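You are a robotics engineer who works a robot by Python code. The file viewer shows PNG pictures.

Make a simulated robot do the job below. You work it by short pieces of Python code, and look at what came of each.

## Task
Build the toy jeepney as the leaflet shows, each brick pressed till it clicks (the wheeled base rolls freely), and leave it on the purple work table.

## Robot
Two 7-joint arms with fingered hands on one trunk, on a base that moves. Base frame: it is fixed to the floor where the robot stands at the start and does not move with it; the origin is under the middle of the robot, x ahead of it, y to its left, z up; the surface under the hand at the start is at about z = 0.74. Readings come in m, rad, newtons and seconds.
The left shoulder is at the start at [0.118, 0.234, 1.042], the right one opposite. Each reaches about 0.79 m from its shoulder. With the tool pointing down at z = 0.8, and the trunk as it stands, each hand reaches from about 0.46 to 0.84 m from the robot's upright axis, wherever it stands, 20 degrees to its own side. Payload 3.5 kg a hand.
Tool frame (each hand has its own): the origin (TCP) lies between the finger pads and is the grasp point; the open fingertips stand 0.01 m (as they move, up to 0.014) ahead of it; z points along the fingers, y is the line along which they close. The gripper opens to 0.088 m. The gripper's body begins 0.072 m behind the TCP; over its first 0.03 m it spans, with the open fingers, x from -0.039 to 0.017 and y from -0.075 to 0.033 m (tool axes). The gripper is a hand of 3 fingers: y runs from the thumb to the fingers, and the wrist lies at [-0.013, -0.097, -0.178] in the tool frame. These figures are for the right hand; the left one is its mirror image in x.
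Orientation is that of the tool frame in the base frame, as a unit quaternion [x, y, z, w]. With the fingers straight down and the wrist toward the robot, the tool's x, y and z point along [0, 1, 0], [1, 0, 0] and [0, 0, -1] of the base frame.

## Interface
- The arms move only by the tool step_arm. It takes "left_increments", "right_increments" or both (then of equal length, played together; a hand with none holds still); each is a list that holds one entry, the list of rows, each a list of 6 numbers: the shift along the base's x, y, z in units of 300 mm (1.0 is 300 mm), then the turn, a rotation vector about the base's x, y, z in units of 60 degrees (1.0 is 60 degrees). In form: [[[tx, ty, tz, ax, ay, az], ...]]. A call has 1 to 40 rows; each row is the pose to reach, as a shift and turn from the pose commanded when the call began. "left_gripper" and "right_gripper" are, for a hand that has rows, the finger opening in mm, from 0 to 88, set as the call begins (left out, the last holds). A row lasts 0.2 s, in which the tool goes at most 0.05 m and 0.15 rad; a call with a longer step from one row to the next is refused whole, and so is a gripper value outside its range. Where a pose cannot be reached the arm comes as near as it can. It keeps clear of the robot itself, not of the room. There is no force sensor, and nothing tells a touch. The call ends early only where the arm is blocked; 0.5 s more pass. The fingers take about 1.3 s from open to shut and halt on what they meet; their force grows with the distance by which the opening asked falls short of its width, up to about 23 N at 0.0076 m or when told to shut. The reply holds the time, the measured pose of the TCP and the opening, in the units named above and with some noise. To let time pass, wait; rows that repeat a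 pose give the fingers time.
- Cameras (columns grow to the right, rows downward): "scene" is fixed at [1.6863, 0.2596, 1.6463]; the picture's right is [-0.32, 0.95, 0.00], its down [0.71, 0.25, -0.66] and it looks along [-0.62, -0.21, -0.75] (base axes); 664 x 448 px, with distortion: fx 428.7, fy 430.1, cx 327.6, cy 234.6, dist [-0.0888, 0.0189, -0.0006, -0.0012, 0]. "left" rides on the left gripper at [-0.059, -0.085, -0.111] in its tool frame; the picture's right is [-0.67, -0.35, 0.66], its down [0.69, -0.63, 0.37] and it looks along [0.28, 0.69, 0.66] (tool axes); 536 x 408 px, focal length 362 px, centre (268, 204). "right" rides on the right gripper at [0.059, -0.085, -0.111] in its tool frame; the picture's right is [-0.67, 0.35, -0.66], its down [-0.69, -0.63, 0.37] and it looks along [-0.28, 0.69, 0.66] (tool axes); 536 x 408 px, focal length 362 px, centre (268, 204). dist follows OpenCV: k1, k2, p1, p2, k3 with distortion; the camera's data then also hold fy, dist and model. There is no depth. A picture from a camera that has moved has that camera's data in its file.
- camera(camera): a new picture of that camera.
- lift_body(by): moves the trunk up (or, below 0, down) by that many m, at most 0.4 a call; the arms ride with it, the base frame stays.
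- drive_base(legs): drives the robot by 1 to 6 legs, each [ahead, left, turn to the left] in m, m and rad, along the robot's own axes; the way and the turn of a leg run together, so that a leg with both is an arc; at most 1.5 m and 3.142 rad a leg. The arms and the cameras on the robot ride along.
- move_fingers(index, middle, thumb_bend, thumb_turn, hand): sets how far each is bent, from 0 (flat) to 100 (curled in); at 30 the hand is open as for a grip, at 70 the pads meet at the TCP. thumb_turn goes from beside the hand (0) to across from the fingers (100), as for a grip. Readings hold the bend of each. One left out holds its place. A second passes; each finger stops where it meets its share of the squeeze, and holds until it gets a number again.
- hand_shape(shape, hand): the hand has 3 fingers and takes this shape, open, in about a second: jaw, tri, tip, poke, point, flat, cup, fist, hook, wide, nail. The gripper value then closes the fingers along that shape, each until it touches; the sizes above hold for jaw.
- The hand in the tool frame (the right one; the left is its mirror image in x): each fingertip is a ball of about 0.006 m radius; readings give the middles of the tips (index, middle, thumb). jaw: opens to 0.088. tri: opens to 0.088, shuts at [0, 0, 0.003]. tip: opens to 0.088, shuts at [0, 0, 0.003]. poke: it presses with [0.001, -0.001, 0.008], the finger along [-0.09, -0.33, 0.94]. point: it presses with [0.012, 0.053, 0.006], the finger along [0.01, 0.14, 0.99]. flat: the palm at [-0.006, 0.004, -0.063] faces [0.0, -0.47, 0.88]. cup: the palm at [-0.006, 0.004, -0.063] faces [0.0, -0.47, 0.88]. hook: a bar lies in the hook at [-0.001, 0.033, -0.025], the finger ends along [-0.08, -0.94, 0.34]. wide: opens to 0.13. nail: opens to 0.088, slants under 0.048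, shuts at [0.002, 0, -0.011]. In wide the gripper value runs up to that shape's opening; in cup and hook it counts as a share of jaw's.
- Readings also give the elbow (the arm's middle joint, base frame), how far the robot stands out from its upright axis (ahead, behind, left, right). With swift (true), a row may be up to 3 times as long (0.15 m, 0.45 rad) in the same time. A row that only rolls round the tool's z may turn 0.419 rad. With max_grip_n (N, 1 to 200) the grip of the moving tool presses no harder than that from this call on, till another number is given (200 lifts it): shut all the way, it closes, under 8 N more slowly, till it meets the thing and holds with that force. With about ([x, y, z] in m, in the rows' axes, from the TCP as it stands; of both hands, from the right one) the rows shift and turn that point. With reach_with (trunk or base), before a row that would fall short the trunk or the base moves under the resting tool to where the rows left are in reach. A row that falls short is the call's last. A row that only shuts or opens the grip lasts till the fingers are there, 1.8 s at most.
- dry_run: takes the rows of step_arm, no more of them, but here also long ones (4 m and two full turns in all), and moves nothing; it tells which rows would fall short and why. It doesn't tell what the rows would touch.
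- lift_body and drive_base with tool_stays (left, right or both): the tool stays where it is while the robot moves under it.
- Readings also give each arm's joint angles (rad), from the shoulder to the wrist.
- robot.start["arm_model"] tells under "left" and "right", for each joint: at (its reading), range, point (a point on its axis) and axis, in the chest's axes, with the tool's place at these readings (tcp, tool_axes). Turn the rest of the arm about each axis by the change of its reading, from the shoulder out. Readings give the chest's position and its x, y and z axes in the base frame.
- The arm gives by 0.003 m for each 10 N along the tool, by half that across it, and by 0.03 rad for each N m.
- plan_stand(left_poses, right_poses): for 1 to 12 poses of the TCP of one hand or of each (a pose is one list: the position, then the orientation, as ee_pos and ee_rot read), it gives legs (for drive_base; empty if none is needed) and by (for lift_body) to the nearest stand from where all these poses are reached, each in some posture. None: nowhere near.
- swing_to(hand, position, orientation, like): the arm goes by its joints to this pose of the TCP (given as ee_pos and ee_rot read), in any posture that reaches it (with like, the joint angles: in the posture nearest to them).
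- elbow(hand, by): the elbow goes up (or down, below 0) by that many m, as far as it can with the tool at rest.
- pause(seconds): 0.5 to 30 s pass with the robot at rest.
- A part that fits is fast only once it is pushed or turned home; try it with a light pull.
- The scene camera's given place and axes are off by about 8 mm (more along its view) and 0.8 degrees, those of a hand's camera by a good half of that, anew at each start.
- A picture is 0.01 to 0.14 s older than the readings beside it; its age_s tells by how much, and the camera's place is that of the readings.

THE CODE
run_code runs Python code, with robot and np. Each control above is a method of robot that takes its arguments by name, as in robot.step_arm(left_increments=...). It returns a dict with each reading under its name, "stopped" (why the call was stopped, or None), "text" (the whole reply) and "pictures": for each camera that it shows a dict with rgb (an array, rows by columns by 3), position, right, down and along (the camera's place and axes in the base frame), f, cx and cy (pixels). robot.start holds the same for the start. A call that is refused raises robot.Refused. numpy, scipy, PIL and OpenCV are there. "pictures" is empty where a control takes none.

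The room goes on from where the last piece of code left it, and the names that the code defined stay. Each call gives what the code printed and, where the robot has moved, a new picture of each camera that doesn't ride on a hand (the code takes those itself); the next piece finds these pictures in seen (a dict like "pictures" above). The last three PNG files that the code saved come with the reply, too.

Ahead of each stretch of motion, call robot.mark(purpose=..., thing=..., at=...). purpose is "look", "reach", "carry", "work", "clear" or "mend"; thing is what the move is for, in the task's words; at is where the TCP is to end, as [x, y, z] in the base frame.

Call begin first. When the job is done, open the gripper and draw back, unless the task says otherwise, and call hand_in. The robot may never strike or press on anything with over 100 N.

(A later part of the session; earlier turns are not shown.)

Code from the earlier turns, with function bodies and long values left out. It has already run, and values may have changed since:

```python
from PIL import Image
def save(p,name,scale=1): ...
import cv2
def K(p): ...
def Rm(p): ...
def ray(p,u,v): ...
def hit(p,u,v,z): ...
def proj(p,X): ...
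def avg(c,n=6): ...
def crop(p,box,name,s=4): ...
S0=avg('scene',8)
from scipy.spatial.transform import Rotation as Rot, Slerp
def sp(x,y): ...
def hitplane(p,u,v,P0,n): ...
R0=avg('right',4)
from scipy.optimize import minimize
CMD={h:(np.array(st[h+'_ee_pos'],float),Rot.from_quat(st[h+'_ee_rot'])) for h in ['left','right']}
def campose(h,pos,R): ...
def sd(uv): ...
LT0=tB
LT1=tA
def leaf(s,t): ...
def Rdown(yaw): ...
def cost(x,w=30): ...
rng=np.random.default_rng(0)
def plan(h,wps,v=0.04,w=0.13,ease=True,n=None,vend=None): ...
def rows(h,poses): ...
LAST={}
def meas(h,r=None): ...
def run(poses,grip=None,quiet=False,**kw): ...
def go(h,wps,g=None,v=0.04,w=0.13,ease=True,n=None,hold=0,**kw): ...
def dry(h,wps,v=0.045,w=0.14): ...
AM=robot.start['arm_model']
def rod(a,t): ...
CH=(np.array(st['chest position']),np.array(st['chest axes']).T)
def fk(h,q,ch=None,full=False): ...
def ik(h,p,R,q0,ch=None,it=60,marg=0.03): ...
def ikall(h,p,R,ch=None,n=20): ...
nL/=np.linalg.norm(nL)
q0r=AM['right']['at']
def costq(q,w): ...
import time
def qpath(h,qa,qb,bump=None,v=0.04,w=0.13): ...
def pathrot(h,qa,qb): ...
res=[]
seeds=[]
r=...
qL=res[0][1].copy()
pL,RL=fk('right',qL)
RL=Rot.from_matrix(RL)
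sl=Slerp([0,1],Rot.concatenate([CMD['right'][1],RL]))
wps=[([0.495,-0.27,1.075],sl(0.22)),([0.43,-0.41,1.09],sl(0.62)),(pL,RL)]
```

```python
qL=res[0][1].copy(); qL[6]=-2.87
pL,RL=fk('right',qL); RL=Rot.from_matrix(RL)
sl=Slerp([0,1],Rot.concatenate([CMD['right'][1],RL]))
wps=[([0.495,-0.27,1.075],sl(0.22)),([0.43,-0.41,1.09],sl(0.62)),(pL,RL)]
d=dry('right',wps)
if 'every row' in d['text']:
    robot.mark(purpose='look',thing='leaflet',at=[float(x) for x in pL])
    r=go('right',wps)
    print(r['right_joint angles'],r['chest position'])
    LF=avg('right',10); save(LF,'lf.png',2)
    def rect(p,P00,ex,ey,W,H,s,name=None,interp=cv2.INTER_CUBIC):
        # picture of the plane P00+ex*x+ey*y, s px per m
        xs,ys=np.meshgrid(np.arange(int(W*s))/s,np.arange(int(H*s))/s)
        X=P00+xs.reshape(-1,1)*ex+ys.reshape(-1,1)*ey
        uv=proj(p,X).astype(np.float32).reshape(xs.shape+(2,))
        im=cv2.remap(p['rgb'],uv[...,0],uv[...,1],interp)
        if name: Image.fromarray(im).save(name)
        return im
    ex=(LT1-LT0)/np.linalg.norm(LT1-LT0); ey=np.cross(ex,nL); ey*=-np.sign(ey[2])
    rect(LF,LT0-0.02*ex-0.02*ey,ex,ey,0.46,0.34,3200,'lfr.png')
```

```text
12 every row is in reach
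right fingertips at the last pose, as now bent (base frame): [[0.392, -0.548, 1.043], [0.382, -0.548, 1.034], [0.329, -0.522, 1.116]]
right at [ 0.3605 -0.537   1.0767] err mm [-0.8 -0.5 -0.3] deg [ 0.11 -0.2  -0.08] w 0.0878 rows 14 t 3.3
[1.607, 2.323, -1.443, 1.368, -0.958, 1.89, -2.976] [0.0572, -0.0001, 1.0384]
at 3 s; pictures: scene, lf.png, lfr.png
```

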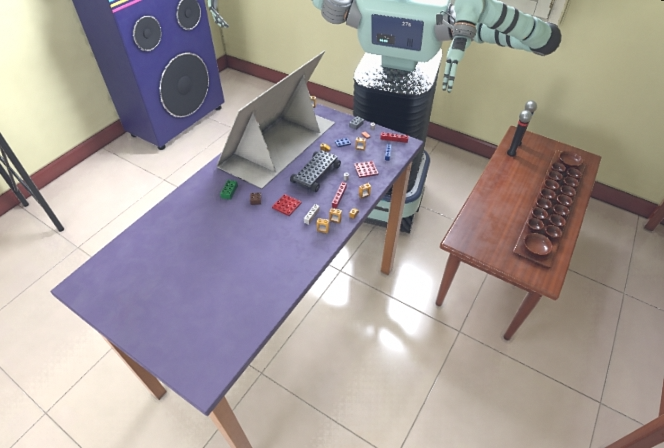

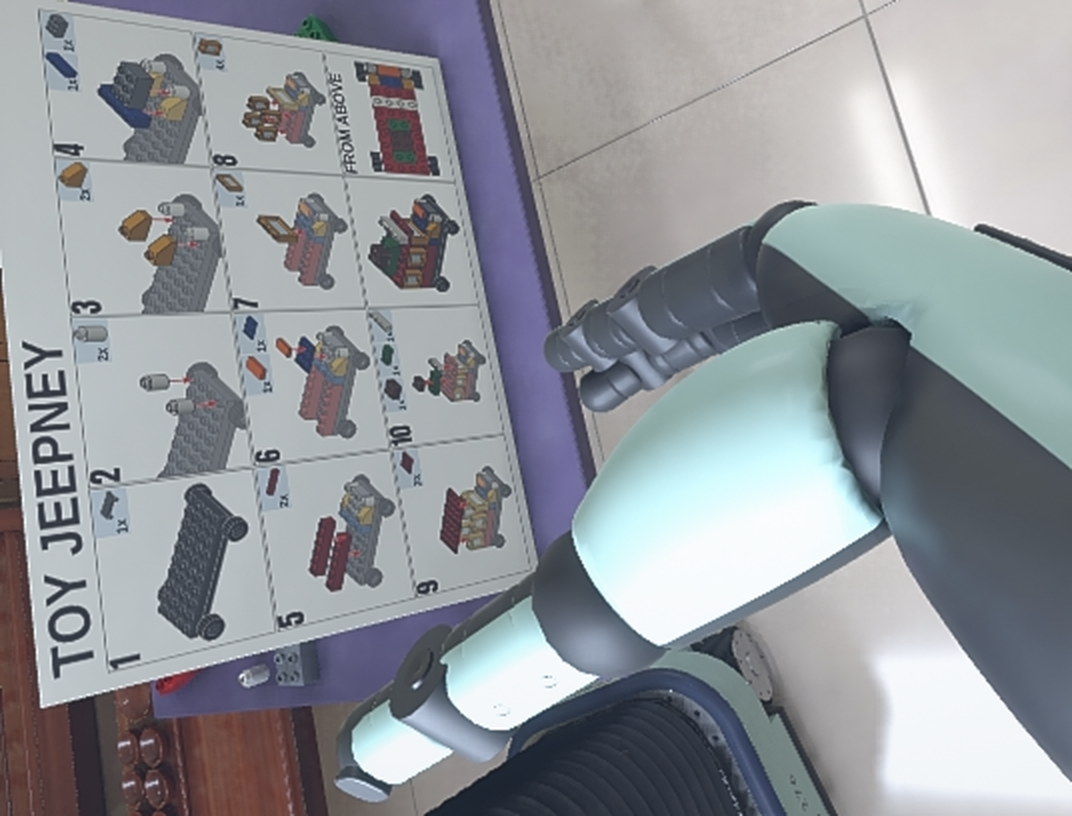

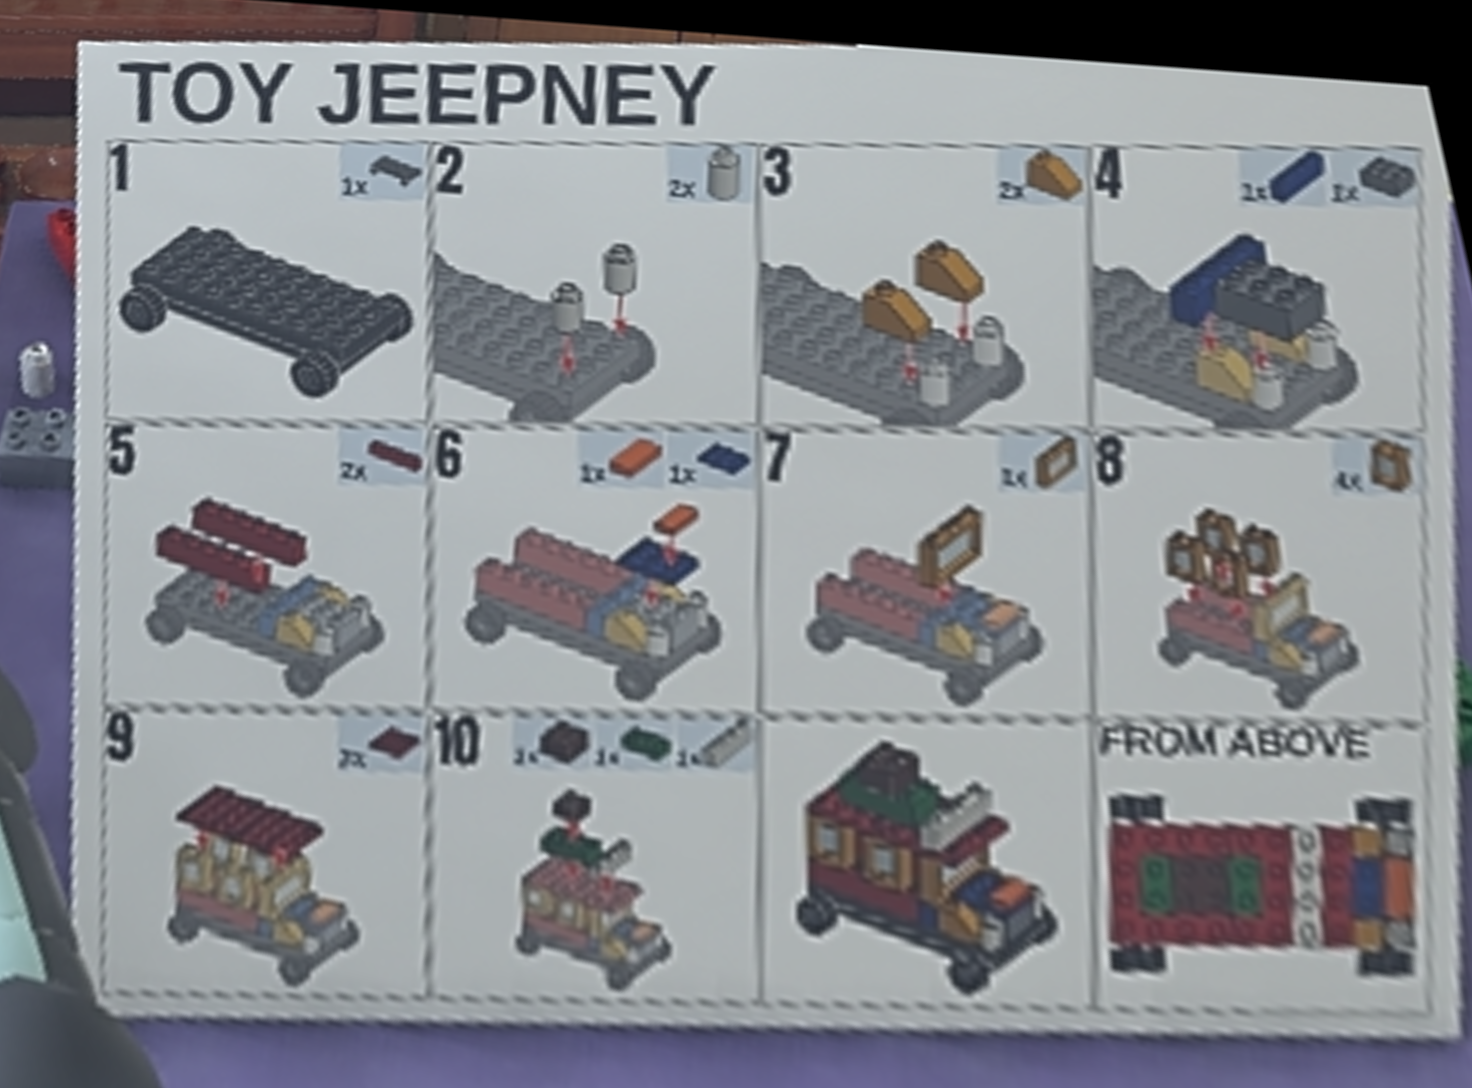

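```python
LF=avg('right',30)
def panel(x0,y0,x1,y1,z,name):
    im=rect(LF,LT0+(x0/3200-0.02)*ex+(y0/3200-0.02)*ey,ex,ey,(x1-x0)/3200,(y1-y0)/3200,3200*z,None,cv2.INTER_LANCZOS4)
    im=np.clip((im.astype(float)-30)*1.5,0,255).astype(np.uint8); Image.fromarray(im).save(name)
panel(760,720,1430,1020,2.3,'a.png')
panel(760,430,1430,720,2.3,'b.png')
panel(100,430,760,1000,2.0,'c.png')
```

```text
at 3 s; pictures: a.png, b.png, c.png
```

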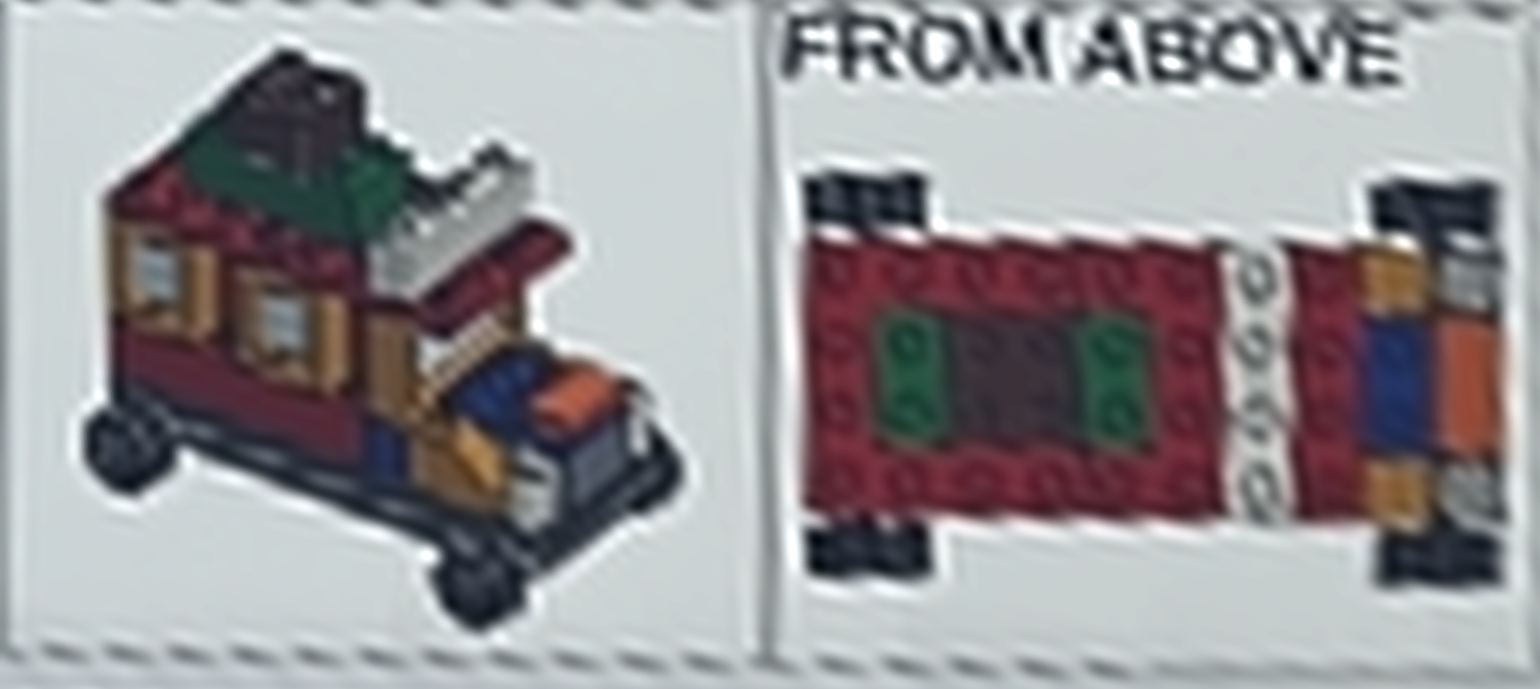

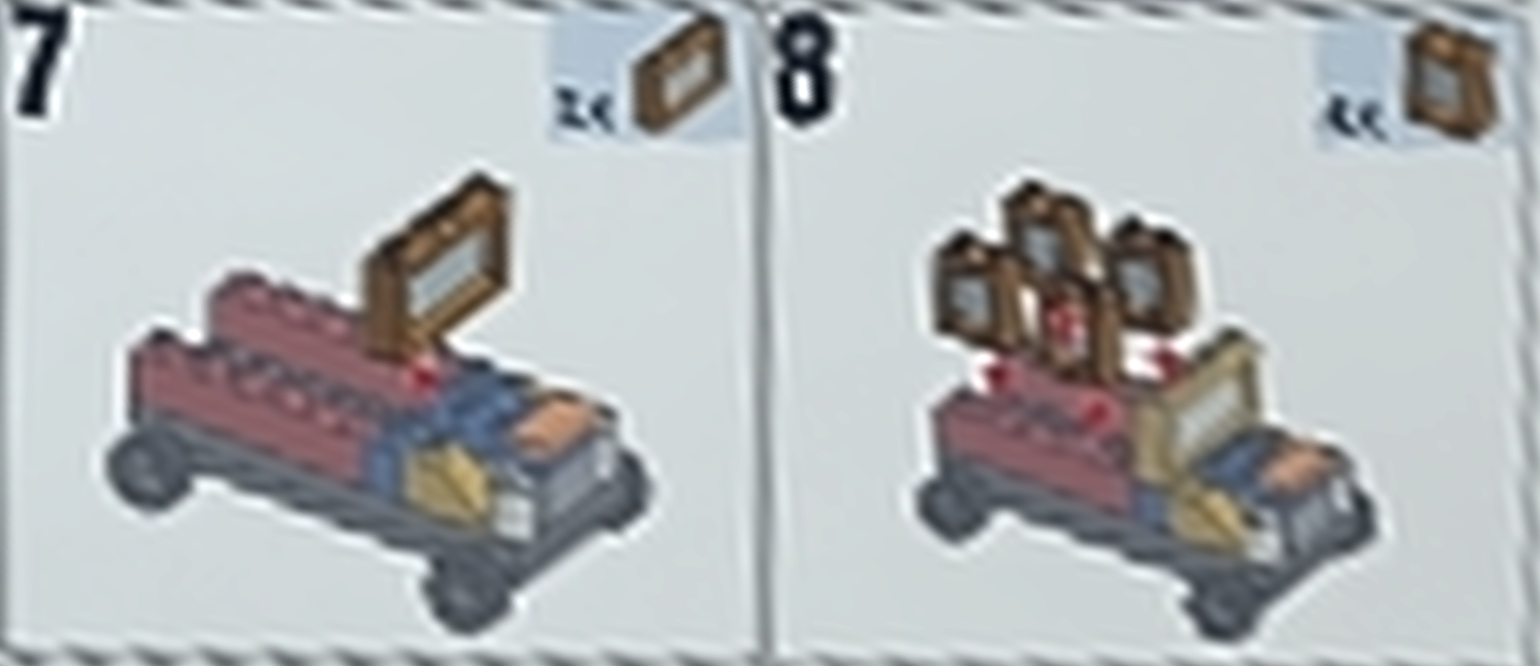

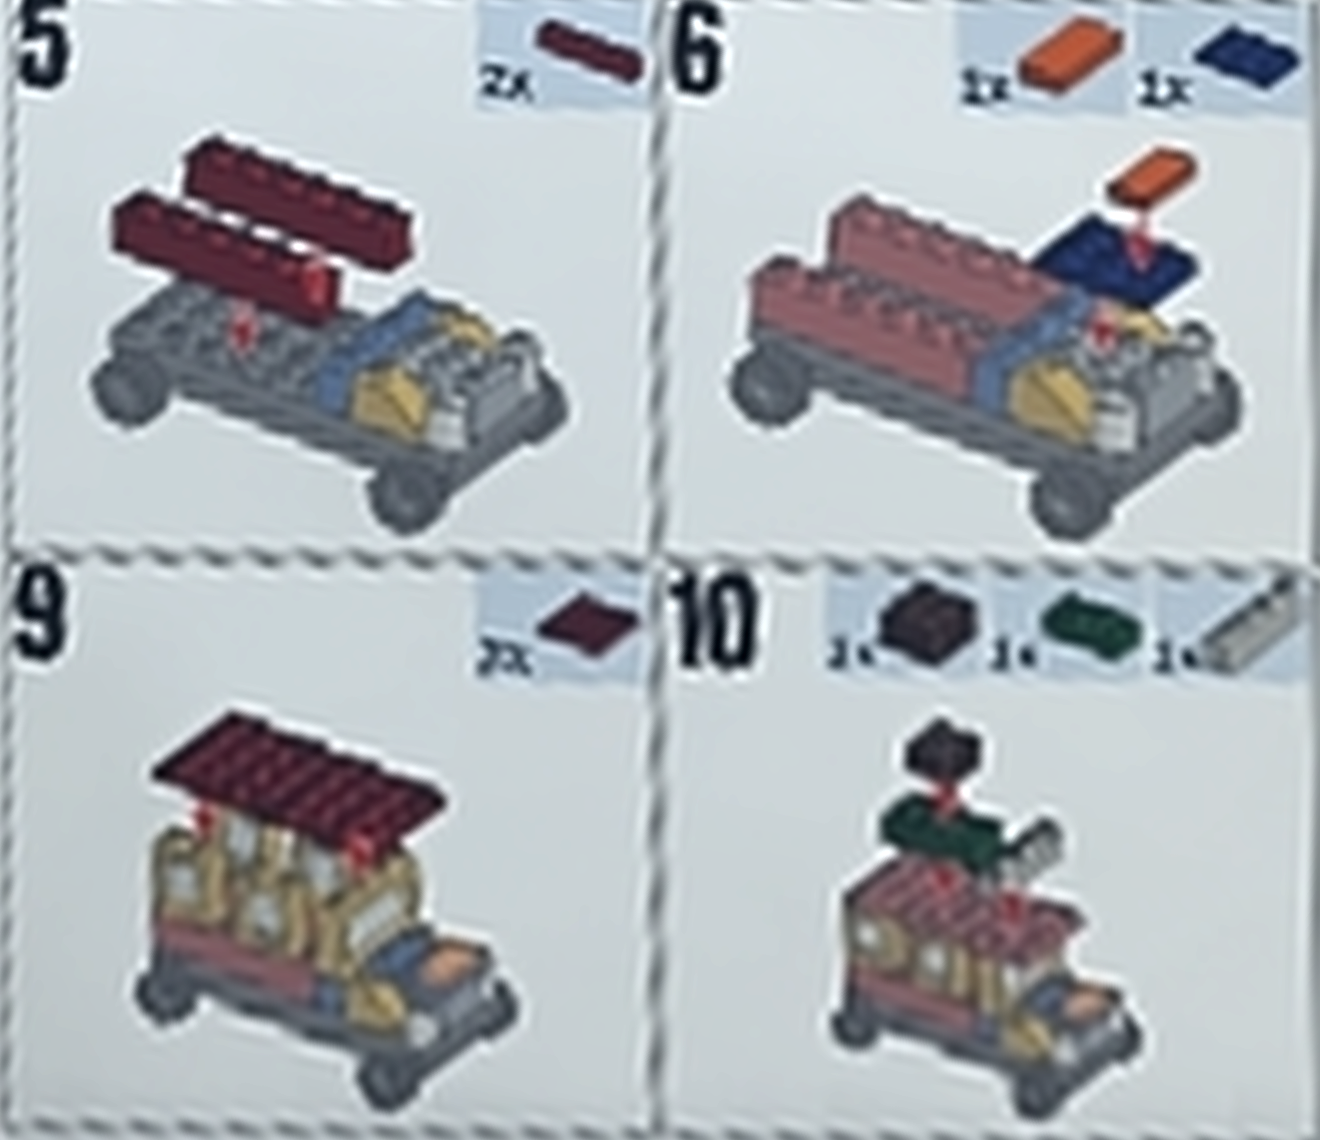

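```python
import os; print(os.cpu_count())
panel(100,140,1430,430,1.15,'c.png')
def topview(p,x0,x1,y0,y1,z,s,name=None,step=0.05):
    # up = +x, left = +y
    im=rect(p,np.array([x1,y1,z]),np.array([0,-1.,0]),np.array([-1.,0,0]),y1-y0,x1-x0,s).copy()
    for x in np.arange(np.ceil(x0/step)*step,x1,step):
        r_=int(round((x1-x)*s)); cv2.line(im,(0,r_),(12,r_),(255,255,0),1); cv2.putText(im,'%.2f'%x,(14,r_+4),0,0.45,(255,255,0),1)
        for y in np.arange(np.ceil(y0/step)*step,y1,step):
            cv2.drawMarker(im,(int(round((y1-y)*s)),r_),(255,255,0),0,6,1)
    for y in np.arange(np.ceil(y0/step)*step,y1,step):
        c_=int(round((y1-y)*s)); cv2.putText(im,'%.2f'%y,(c_-18,14),0,0.45,(255,255,0),1)
    if name: Image.fromarray(im).save(name)
    return im
topview(S0,0.28,0.96,-0.42,0.22,0.755,2000,'a.png')
topview(R0,0.5,0.96,-0.42,0.15,0.755,2000,'b.png');
```

```text
2
at 3 s; pictures: c.png, a.png, b.png
```

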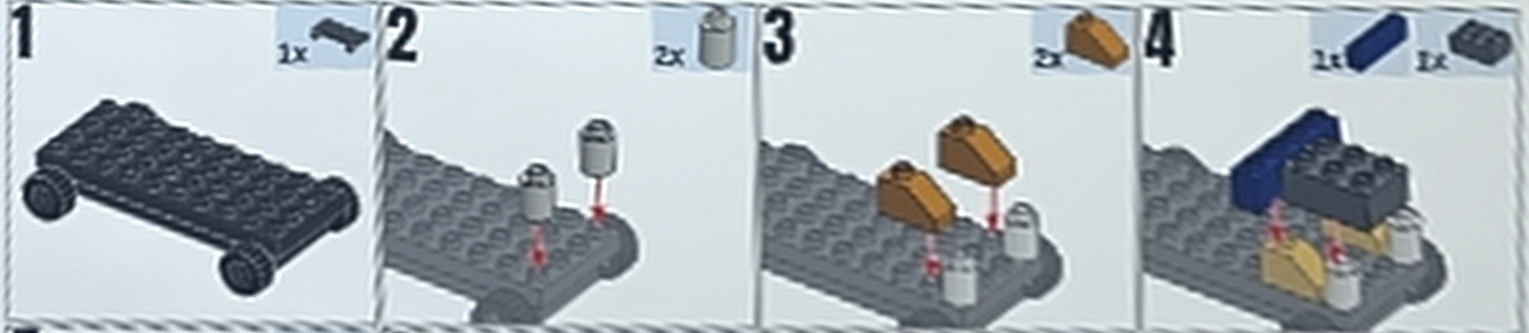

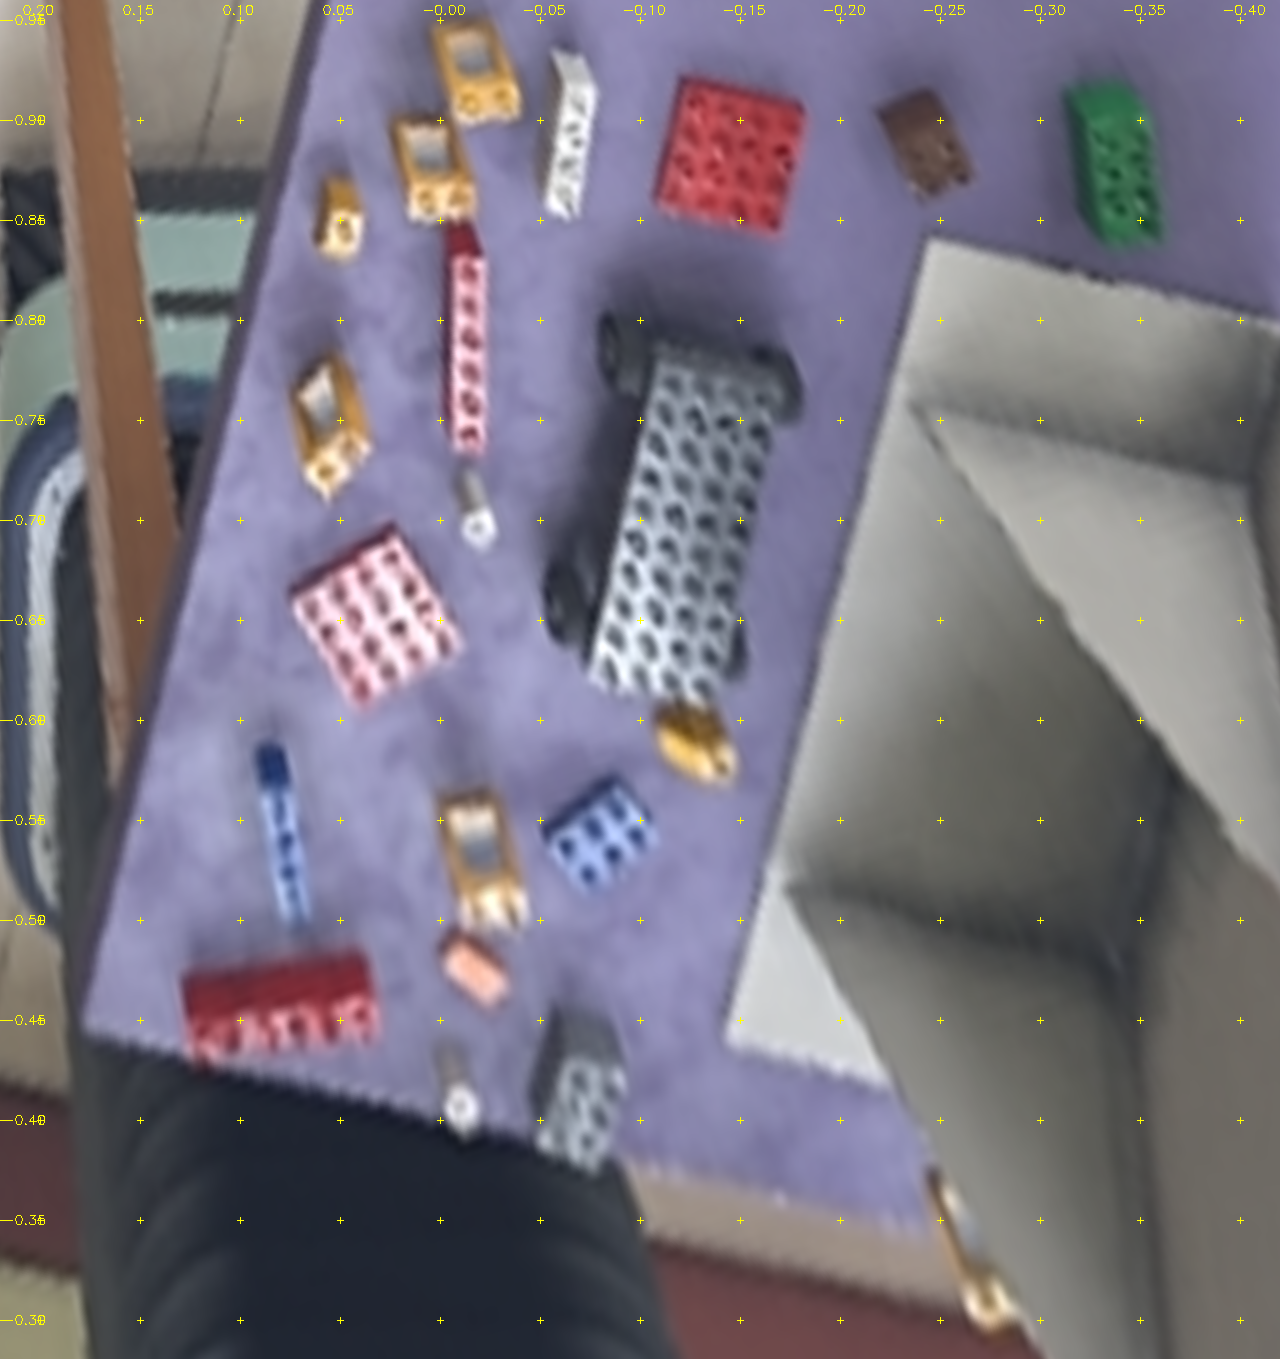

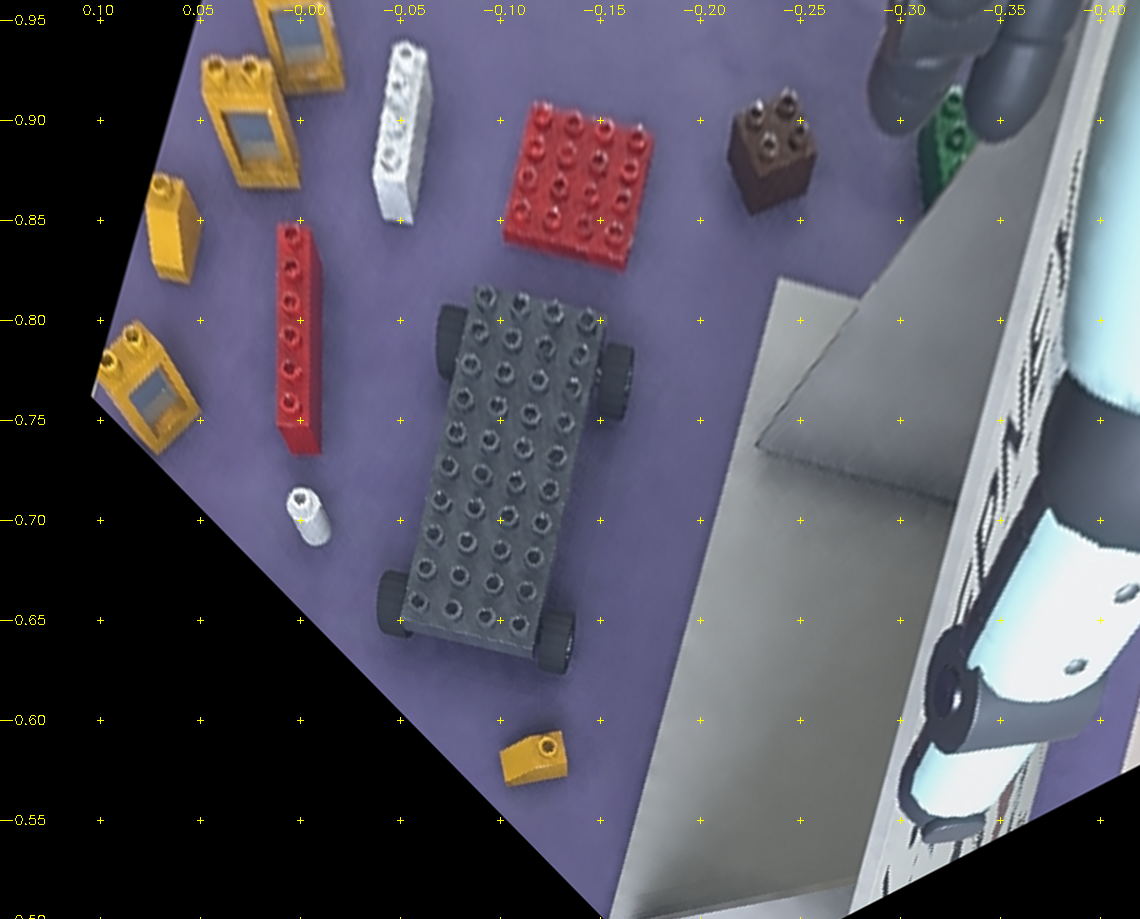

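```python
import shutil; print(shutil.which('gcc'),shutil.which('cc'))
try:
    import numba; print('numba')
except Exception as e: print(e)
crop(S0,(340,130,460,290),'a.png',6)
for n,(u,v,z) in dict(basefl=(409,231,0.0),basefl2=(419,186,0.25),col=(425,92,0.78),col2=(355,82,0.78)).items(): print(n,hit(S0,u,v,z))
def chest(x,y,hd,dz=0,ch=None):
    ch=ch or CH; Rz=Rot.from_euler('z',hd,degrees=True).as_matrix()
    return (Rz@(ch[0]-[-0.0036,0.0004,0])+[x,y,dz],Rz@ch[1])
def yawscan(h,p,ch,sign):
    out=[]
    for yaw in range(-180,181,20):
        s=[]
        lo,hi=AM[h]['range'].T
        for i in range(10):
            q0=np.array([rng.uniform(0.3,2),rng.uniform(0.4,1.5),rng.uniform(-1.5,0.5),rng.uniform(.5,2),rng.uniform(-2.8,2.8),sign*1.8,rng.uniform(-2.8,2.8)])
            q,e=ik(h,np.array(p),Rdown(yaw),q0,ch,it=40)
            if e<1e-3 and q[5]*sign>0 and fk(h,q,ch,True)[2][3][2]>0.88: s.append(q)
        if s: s=np.array(s); print(yaw,len(s),'q7',np.sort(s[:,6]).round(1),'q5',s[:,4].round(1),'q6',s[:,5].round(1)[:3])
for sign in (-1,1):
    print('branch',sign); yawscan('left',[0.70,-0.11,0.79],chest(0.08,0.0,-25),sign)
```

```text
None None
No module named 'numba'
basefl [0.1736 0.183  0.    ]
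basefl2 [0.1031 0.1814 0.25  ]
col [0.1689 0.1342 0.78  ]
col2 [ 0.1891 -0.1403  0.78  ]
branch -1
-180 6 q7 [-1.3 -1.3 -1.3 -1.2 -1.2 -1.1] q5 [2.8 2.7 2.8 2.8 2.8 2.7] q6 [-2.6 -2.8 -2.6]
-160 6 q7 [-1.7 -1.6 -1.4 -1.2 -1.1 -0.7] q5 [ 2.7 -2.7  0.  -2.8  2.5  2.8] q6 [-2.2 -1.8 -2.8]
-140 7 q7 [-1.8 -1.7 -1.6 -1.6 -1.  -0.6 -0.5] q5 [-2.7  2.6  2.2 -2.8 -2.8  2.2 -0.9] q6 [-1.4 -1.9 -2.5]
-120 5 q7 [-1.6 -1.5 -0.9 -0.8 -0.6] q5 [-2.7  0.5  2.4 -2.8  2.2] q6 [-1.1 -2.8 -1.5]
-100 6 q7 [-1.5 -1.5 -1.5 -1.5 -0.3 -0.3] q5 [-2.7  2.  -2.7 -2.7  2.  -2.7] q6 [-0.7 -1.6 -0.7]
-80 7 q7 [-1.3  0.   0.1  0.1  0.1  0.1  0.1] q5 [-2.8  1.7  1.8  1.7  1.8  1.8  1.8] q6 [-0.3 -1.2 -1.2]
-60 3 q7 [0.6 0.6 0.6] q5 [1.4 1.4 1.4] q6 [-1.5 -1.4 -1.3]
-40 3 q7 [1.1 1.1 1.3] q5 [1.2 1.2 1.2] q6 [-1.7 -1.1 -1.6]
-20 3 q7 [1.7 1.8 1.8] q5 [1.2 1.2 1.2] q6 [-1.4 -1.5 -1.6]
0 3 q7 [2.1 2.2 2.3] q5 [1.2 1.4 1.3] q6 [-2.2 -1.7 -2. ]
20 1 q7 [2.7] q5 [1.5] q6 [-2.3]
40 3 q7 [3. 3. 3.] q5 [1.9 1.9 1.9] q6 [-1.9 -1.9 -1.9]
60 2 q7 [-2.8  2.9] q5 [2.4 2.1] q6 [-1.5 -2.5]
80 7 q7 [-2.5 -2.4 -2.4  2.6  2.6  2.6  2.9] q5 [ 0.1 -0.3 -0.3  2.5  2.5 -0.4  2.4] q6 [-2.8 -2.6 -2.6]
100 9 q7 [-2.1 -2.1  2.8  2.9  3.   3.   3.   3.   3. ] q5 [-0.6 -0.6 -0.6  2.7  2.7 -0.6 -0.6 -1.4 -0.7] q6 [-2.5 -2.5 -2.5]
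120 1 q7 [-2.9] q5 [-1.2] q6 [-2.4]
180 6 q7 [-1.7 -1.6 -1.2 -1.1 -1.1 -1.1] q5 [ 2.7 -2.8  2.7  2.7 -2.6  2.7] q6 [-2.7 -2.3 -2.8]
branch 1
-180 8 q7 [-0.8 -0.2 -0.2 -0.2 -0.2 -0.2 -0.2 -0.1] q5 [-2.   0.4 -0.8 -2.2 -2.  -2.  -1.7 -1.8] q6 [2.4 2.7 2.2]
-160 8 q7 [-0.5  0.2  0.3  0.4  0.4  0.5  0.5  0.5] q5 [-1.6 -2.5 -2.7 -1.6  0.7 -1.6 -1.9 -1.9] q6 [2.1 2.5 2.5]
-140 10 q7 [0.3 0.3 0.3 0.3 0.6 0.9 1.  1.  1.  1. ] q5 [ 2.8  2.8 -1.6 -2.8  2.8 -1.7 -2.2 -1.5  2.8 -1.7] q6 [2.8 2.8 1.8]
-120 5 q7 [-0.3  1.1  1.4  1.5  1.5] q5 [-1.1 -0.8 -1.2 -0.4  1.2] q6 [1.2 1.1 1.3]
-100 5 q7 [1.9 1.9 2.  2.1 2.1] q5 [-0.9 -1.6 -2.1 -1.7 -1.7] q6 [0.8 1.1 1.6]
-80 6 q7 [1.7 2.5 2.5 2.6 2.7 2.7] q5 [-1.5  0.1 -1.7 -2.  -2.2 -2.2] q6 [0.7 0.3 0.8]
-60 2 q7 [2.9 2.9] q5 [-2.5 -2.6] q6 [1.4 1.4]
-20 2 q7 [-2.3 -2. ] q5 [-2.6 -2.8] q6 [1.3 1.6]
0 4 q7 [-2.7 -2.7 -1.9 -1.7] q5 [ 2.7  2.7 -2.6 -2.8] q6 [2.2 2.2 1.5]
20 4 q7 [-2.5 -2.4 -1.6 -1.5] q5 [-2.7  2.6 -2.6  2.7] q6 [1.8 2.5 1.7]
40 1 q7 [-1.3] q5 [-2.3] q6 [1.8]
60 4 q7 [-2.  -1.5 -1.5 -1.2] q5 [ 2.8 -2.7 -2.  -2.7] q6 [2.8 2.3 1.8]
80 5 q7 [-2.8 -2.8 -1.4 -1.3 -1.2] q5 [-2.5 -2.1  0.7  0.7 -2.7] q6 [2.3 2.1 2.8]
100 7 q7 [-2.4 -1.4 -1.2 -1.1 -1.1 -1.1 -1.1] q5 [-1.7 -2.8 -2.2 -2.2 -2.4 -1.7  0.5] q6 [2.1 2.7 2.4]
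120 9 q7 [-2.  -1.9 -1.7 -1.6 -1.3 -1.3 -1.2 -1.2 -1.1] q5 [-2.7  0.3  0.2 -1.7 -2.5 -2.7  0.1 -2.4  0.3] q6 [2.8 2.8 2.6]
180 5 q7 [-0.3 -0.2 -0.2 -0.2 -0.2] q5 [-1.9 -2.4 -2.2 -1.9 -2. ] q6 [2.4 2.6 2.5]
at 3 s; pictures: a.png
```

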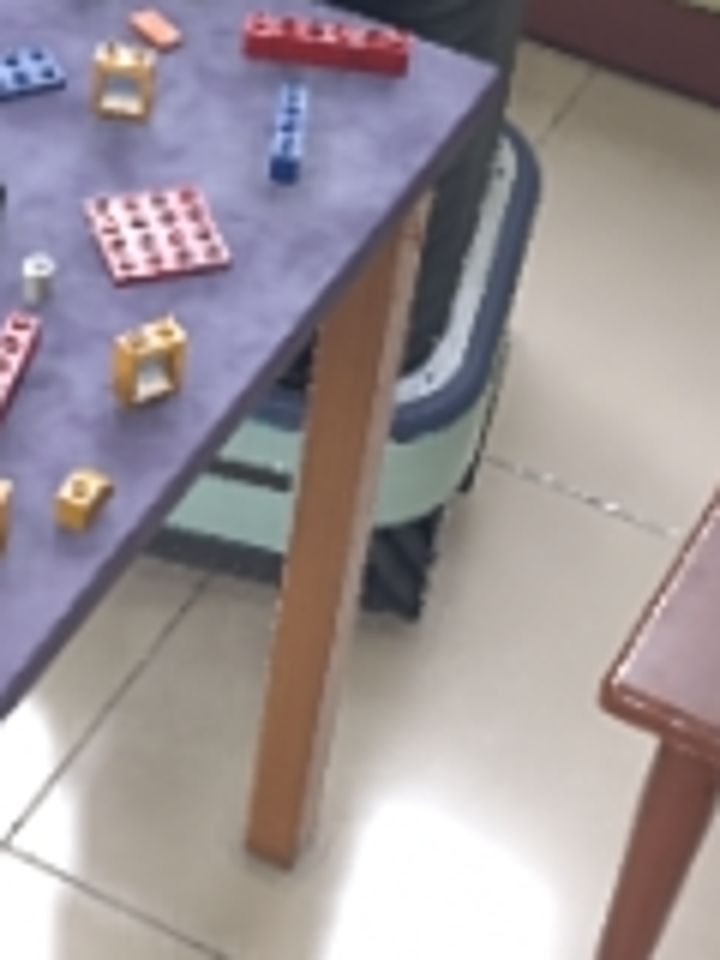

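```python
def P7(p,yaw): return [*map(float,p),*map(float,Rdown(yaw).as_quat())]
PK=dict(round1=([0.695,-0.006,0.755],-90),round2=([0.425,-0.002,0.755],-104),slope1=([0.58,-0.118,0.755],-170),slope2=([0.838,0.06,0.755],-80),
 grey=([0.425,-0.063,0.755],-17),blue=([0.54,0.085,0.755],10),reda=([0.783,-0.002,0.755],-90),redb=([0.46,0.087,0.755],7),bplate=([0.53,-0.07,0.75],-145),tile=([0.463,-0.01,0.75],-135),
 pl1=([0.64,-0.115,0.785],-104),pl2=([0.65,-0.09,0.785],-14),pl3=([0.73,-0.135,0.785],-104),
 w1=([0.547,-0.012,0.77],7),w2=([0.75,0.065,0.77],-145),w3=([0.875,0.018,0.77],2),w4=([0.922,-0.003,0.77],5),pla=([0.645,0.04,0.75],-60),plb=([0.87,-0.14,0.75],-103),white=([0.885,-0.052,0.755],-100),brown=([0.872,-0.237,0.755],-65),green=([0.875,-0.335,0.755],-82))
for k,(p,y) in PK.items():
    r=robot.plan_stand(left_poses=[P7(p,y)]); print(k,r['text'][:200])
for ks in (['round1','round2','slope1','slope2','pl1'],['round1','round2','slope1','slope2','pl1','grey','pl2','blue'],['round1','round2','slope1','slope2','pl1','grey','pl2','blue','reda','redb','pl3','tile']):
    r=robot.plan_stand(left_poses=[P7(*PK[k]) for k in ks]); print(ks,r['text'][:300])
```

```text
round1 legs: [[0.075, -0.075, 0.0]]
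by: -0.1
round2 legs: []
by: 0.0
slope1 legs: [[0.075, -0.075, 0.0], [0.0, 0.0, -0.262]]
by: -0.1
slope2 legs: [[0.15, 0.075, 0.0], [0.0, 0.0, -0.262]]
by: -0.1
grey legs: []
by: 0.0
blue legs: []
by: 0.0
reda legs: [[0.15, 0.075, 0.0], [0.0, 0.0, -0.262]]
by: -0.1
redb legs: []
by: 0.0
bplate legs: [[0.075, 0.0, 0.0]]
by: -0.1
tile legs: []
by: 0.0
pl1 legs: [[0.075, -0.075, 0.0]]
by: -0.1
pl2 legs: [[0.075, 0.0, 0.0]]
by: 0.0
pl3 legs: [[0.075, 0.0, 0.0], [0.0, 0.0, -0.524]]
by: -0.1
w1 legs: []
by: 0.0
w2 legs: [[0.15, 0.0, 0.0], [0.0, 0.0, -0.524]]
by: -0.1
w3 legs: [[0.15, 0.075, 0.0], [0.0, 0.0, -0.262]]
by: -0.1
w4 legs: [[0.15, -0.075, 0.0], [0.0, 0.0, -0.524]]
by: 0.0
pla legs: []
by: -0.1
plb legs: [[0.15, 0.075, 0.0], [0.0, 0.0, -1.047]]
by: -0.1
white legs: [[0.15, 0.075, 0.0], [0.0, 0.0, -1.047]]
by: -0.1
brown legs: [[0.15, -0.075, 0.0], [0.0, 0.0, -0.524]]
by: -0.1
green legs: [[0.375, -0.6, 0.0]]
by: 0.0
['round1', 'round2', 'slope1', 'slope2', 'pl1'] legs: [[0.15, 0.15, 0.0], [0.0, 0.0, -0.262]]
by: -0.1
['round1', 'round2', 'slope1', 'slope2', 'pl1', 'grey', 'pl2', 'blue'] legs: [[0.075, 0.075, 0.0], [0.0, 0.0, -0.524]]
by: 0.0
['round1', 'round2', 'slope1', 'slope2', 'pl1', 'grey', 'pl2', 'blue', 'reda', 'redb', 'pl3', 'tile'] legs: [[0.15, 0.0, 0.0], [0.0, 0.0, -0.524]]
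by: 0.1
at 3 s; pictures: scene
```

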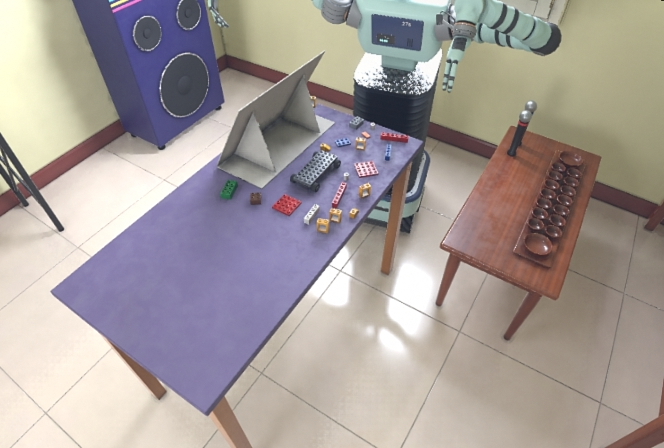

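```python
def seedL(yawrel):
    return np.array([1.2,1.0,-0.6,1.5,np.interp(yawrel,[-170,-110,-50,0,40,70],[2.7,2.3,1.6,1.4,1.6,2.0]),-1.8,np.interp(yawrel,[-170,-100,-50,0,40,70],[-1.4,-0.8,0.2,1.5,2.3,2.8])])
def feas(k,ch,hd,marg=0.15):
    p,y=PK[k]; best=9
    for j in range(3):
        q0=seedL(y-hd)+(rng.normal(size=7)*0.3 if j else 0)
        q,e=ik('left',np.array(p),Rdown(y),q0,ch,it=25,marg=marg)
        pts=fk('left',q,ch,True)[2]
        if e<1e-3 and q[5]<0 and q[3]>0.45 and pts[3][2]>0.86: return True
    return False
t0=time.time()
for hd in (-20,-30,-40):
  for x,y in ((0.08,0.0),(0.08,0.06),(0.12,0.0),(0.12,0.06),(0.15,-0.03),(0.15,0.03),(0.15,0.09)):
    ch=chest(x,y,hd); print(hd,x,y,[k for k in PK if not feas(k,ch,hd)])
print(time.time()-t0)
```

```text
-20 0.08 0.0 ['round2', 'grey', 'blue', 'redb', 'w1', 'w4', 'plb', 'white', 'brown', 'green']
-20 0.08 0.06 ['round2', 'grey', 'blue', 'redb', 'w1', 'w4', 'plb', 'white', 'brown', 'green']
-20 0.12 0.0 ['round2', 'grey', 'blue', 'redb', 'w1', 'plb', 'white', 'brown', 'green']
-20 0.12 0.06 ['round2', 'grey', 'blue', 'redb', 'w1', 'plb', 'white', 'brown', 'green']
-20 0.15 -0.03 ['round2', 'grey', 'blue', 'redb', 'tile', 'w1', 'plb', 'white', 'brown', 'green']
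-20 0.15 0.03 ['round2', 'grey', 'blue', 'redb', 'w1', 'plb', 'white', 'brown', 'green']
-20 0.15 0.09 ['round2', 'grey', 'blue', 'redb', 'w1', 'plb', 'white', 'brown', 'green']
-30 0.08 0.0 ['round2', 'grey', 'blue', 'redb', 'w1', 'plb', 'white', 'brown', 'green']
-30 0.08 0.06 ['round2', 'grey', 'blue', 'redb', 'w1', 'plb', 'white', 'brown', 'green']
-30 0.12 0.0 ['round2', 'grey', 'blue', 'redb', 'tile', 'w1', 'plb', 'white', 'brown', 'green']
-30 0.12 0.06 ['round2', 'grey', 'blue', 'redb', 'w1', 'plb', 'white', 'brown', 'green']
-30 0.15 -0.03 ['round2', 'grey', 'blue', 'redb', 'tile', 'pl2', 'w1', 'green']
-30 0.15 0.03 ['round2', 'grey', 'blue', 'redb', 'tile', 'w1', 'plb', 'green']
-30 0.15 0.09 ['round2', 'grey', 'blue', 'redb', 'w1', 'plb', 'white', 'brown', 'green']
-40 0.08 0.0 ['round2', 'grey', 'blue', 'redb', 'tile', 'w1', 'plb', 'white', 'green']
-40 0.08 0.06 ['round2', 'grey', 'blue', 'redb', 'w1', 'plb', 'white', 'brown', 'green']
-40 0.12 0.0 ['round2', 'grey', 'blue', 'redb', 'tile', 'pl2', 'w1', 'green']
-40 0.12 0.06 ['round2', 'grey', 'blue', 'redb', 'tile', 'w1', 'plb', 'green']
-40 0.15 -0.03 ['round2', 'grey', 'blue', 'redb', 'tile', 'pl2', 'w1', 'pla']
-40 0.15 0.03 ['round2', 'grey', 'blue', 'redb', 'tile', 'pl2', 'w1', 'pla', 'green']
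-40 0.15 0.09 ['round2', 'grey', 'blue', 'redb', 'tile', 'w1', 'pla', 'green']
14.522888660430908
at 3 s; pictures: none, as the robot has not moved
```

```python
ALT=dict(round1=[-90],round2=[-104,-150,-60],slope1=[-170],slope2=[-80],grey=[-17,-197],blue=[10,-170],reda=[-90],redb=[7,-173],bplate=[-145,35],tile=[-135,45,-45],pl1=[-104],pl2=[-14],pl3=[-104],w1=[7,-173],w2=[-145,35],w3=[2],w4=[5],pla=[-60,-150])
def feas2(p,y,ch,hd,marg=0.12):
    for j in range(4):
        q0=seedL(y-hd)+(rng.normal(size=7)*0.35 if j else 0)
        q,e=ik('left',np.array(p),Rdown(y),q0,ch,it=25,marg=marg)
        pts=fk('left',q,ch,True)[2]
        if e<1e-3 and q[5]<0 and q[3]>0.4 and pts[3][2]>0.86 and q[4]>0: return True
    return False
for dz in (0,0.06,0.12):
 for hd in (-14,-25,-35):
  for x,y in ((0.04,0.0),(0.08,-0.04),(0.08,0.06),(0.12,0.0),(0.12,0.08)):
    ch=chest(x,y,hd,dz); print(dz,hd,x,y,[k for k in ALT if not any(feas2(PK[k][0],yy,ch,hd) for yy in ALT[k])])
```

```text
0 -14 0.04 0.0 ['slope2', 'reda', 'pl3', 'w3', 'w4']
0 -14 0.08 -0.04 ['slope2', 'w4']
0 -14 0.08 0.06 ['slope2', 'pl3', 'w4']
0 -14 0.12 0.0 []
0 -14 0.12 0.08 ['w4']
0 -25 0.04 0.0 ['slope2', 'w4']
0 -25 0.08 -0.04 []
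0 -25 0.08 0.06 []
0 -25 0.12 0.0 ['round2']
0 -25 0.12 0.08 []
0 -35 0.04 0.0 []
0 -35 0.08 -0.04 ['round2']
0 -35 0.08 0.06 []
0 -35 0.12 0.0 ['round2', 'redb', 'tile']
0 -35 0.12 0.08 ['round2']
0.06 -14 0.04 0.0 ['slope2', 'reda', 'pl3', 'w3', 'w4']
0.06 -14 0.08 -0.04 ['slope2', 'w4']
0.06 -14 0.08 0.06 ['slope1', 'slope2', 'reda', 'pl3', 'w3', 'w4']
0.06 -14 0.12 0.0 []
0.06 -14 0.12 0.08 ['pl3', 'w4']
0.06 -25 0.04 0.0 ['slope2', 'w4']
0.06 -25 0.08 -0.04 []
0.06 -25 0.08 0.06 ['w4']
0.06 -25 0.12 0.0 []
0.06 -25 0.12 0.08 []
0.06 -35 0.04 0.0 []
0.06 -35 0.08 -0.04 []
0.06 -35 0.08 0.06 []
0.06 -35 0.12 0.0 ['round2']
0.06 -35 0.12 0.08 []
0.12 -14 0.04 0.0 ['slope1', 'slope2', 'reda', 'pl3', 'w3', 'w4']
0.12 -14 0.08 -0.04 ['slope2', 'reda', 'w4']
0.12 -14 0.08 0.06 ['slope1', 'slope2', 'reda', 'pl3', 'w3', 'w4']
0.12 -14 0.12 0.0 ['slope2', 'w4']
0.12 -14 0.12 0.08 ['slope1', 'slope2', 'pl3', 'w4']
0.12 -25 0.04 0.0 ['slope2', 'reda', 'pl3', 'w4']
0.12 -25 0.08 -0.04 ['slope2', 'w4']
0.12 -25 0.08 0.06 ['slope2', 'w4']
0.12 -25 0.12 0.0 []
0.12 -25 0.12 0.08 ['w4']
0.12 -35 0.04 0.0 ['slope2', 'w4']
0.12 -35 0.08 -0.04 []
0.12 -35 0.08 0.06 []
0.12 -35 0.12 0.0 []
0.12 -35 0.12 0.08 []
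at 3 s; pictures: none, as the robot has not moved
```

```python
def sync(r,hands=('left','right'),n=6):
    LAST['r']=r
    rs=[robot.camera(camera='left') for _ in range(n)]
    for h in hands:
        CMD[h]=(np.mean([q[h+'_ee_pos'] for q in rs],0),Rot.from_quat([q[h+'_ee_rot'] for q in rs]).mean())
    return rs
print(robot.camera(camera='left')['text'])
robot.mark(purpose='reach',thing='white round brick',at=[0.65,0.008,1.03])
r=robot.drive_base(legs=[[0.083,0.061,-0.471]])
print(r['text'])
```

```text
taken
clock: 5.2
left_ee_pos: [0.6532, 0.0046, 1.0311]
left_ee_rot: [0.854, 0.52, -0.002, -0.001]
left_grip_width: 0.0878
left_shape: jaw
left_bend: [30.0, 30.0, 30.0, 97.0]
left_fingertips: [[-0.0052, 0.0486, 0.0019], [0.0085, 0.0503, 0.0031], [0.0004, -0.05, 0.0009]]
left_joint angles: [1.621, 1.412, -0.7, 2.114, 2.063, -2.011, 1.735]
left_elbow: [0.5692, 0.3293, 1.1009]
right_ee_pos: [0.1666, -0.6025, 1.0768]
right_ee_rot: [0.789, 0.023, 0.371, -0.488]
right_grip_width: 0.0878
right_shape: jaw
right_bend: [30.0, 30.0, 30.0, 97.0]
right_fingertips: [[0.0047, 0.0484, 0.0022], [-0.0092, 0.0503, 0.0033], [0.0002, -0.0498, 0.0008]]
right_joint angles: [1.607, 2.325, -1.442, 1.372, -0.958, 1.888, -2.974]
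right_elbow: [-0.1028, -0.4286, 1.1527]
trunk travel left (down, up): [-0.125, 0.33]
robot x, y, heading: [0.0961, 0.0384, -0.482]
stands out: [0.576, 0.248, 0.543, 0.74]
chest position: [0.1455, 0.0121, 1.0384]
chest axes: [[0.8509, -0.4418, -0.284], [0.461, 0.8874, 0.0006], [0.2518, -0.1315, 0.9588]]
at 5 s; pictures: scene
```

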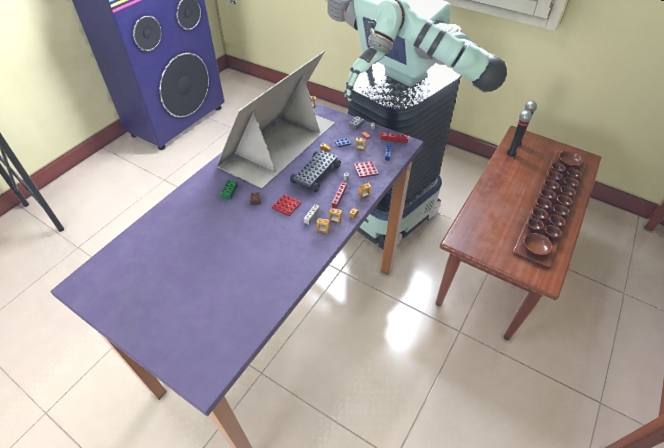

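```python
LAST['r']=r
q=robot.camera(camera='left'); print(q.keys())
ps=[robot.camera(camera='left')['pictures']['left'] for _ in range(5)]
for p in ps: print(p['position'],p['along'],p['right'])
print(r['left_ee_pos'],r['left_ee_rot'])
L1=avg('left',10); save(L1,'a.png',2)
for h in ('left','right'): CMD[h]=meas(h,r)
pos,R=CMD['left']; print(R.inv().apply(L1['position']-pos),R.inv().as_matrix()@Rm(L1).T)
```

```text
dict_keys(['stopped', 'text', 'taken', 'pictures'])
[ 0.553  -0.0102  1.1422] [ 0.7465 -0.0648 -0.6623] [-0.6192 -0.4318 -0.6558]
[ 0.553  -0.0102  1.1422] [ 0.7465 -0.0648 -0.6623] [-0.6192 -0.4318 -0.6558]
[ 0.553  -0.0102  1.1422] [ 0.7465 -0.0648 -0.6623] [-0.6192 -0.4318 -0.6558]
[ 0.553  -0.0102  1.1422] [ 0.7465 -0.0648 -0.6623] [-0.6192 -0.4318 -0.6558]
[ 0.553  -0.0102  1.1422] [ 0.7465 -0.0648 -0.6623] [-0.6192 -0.4318 -0.6558]
[0.6532, 0.0046, 1.0311] [0.854, 0.52, -0.002, -0.001]
[-0.0594 -0.0826 -0.1106] [[-0.6663  0.6883  0.2867]
 [-0.3494 -0.6279  0.6954]
 [ 0.6587  0.3632  0.659 ]]
at 5 s; pictures: a.png
```

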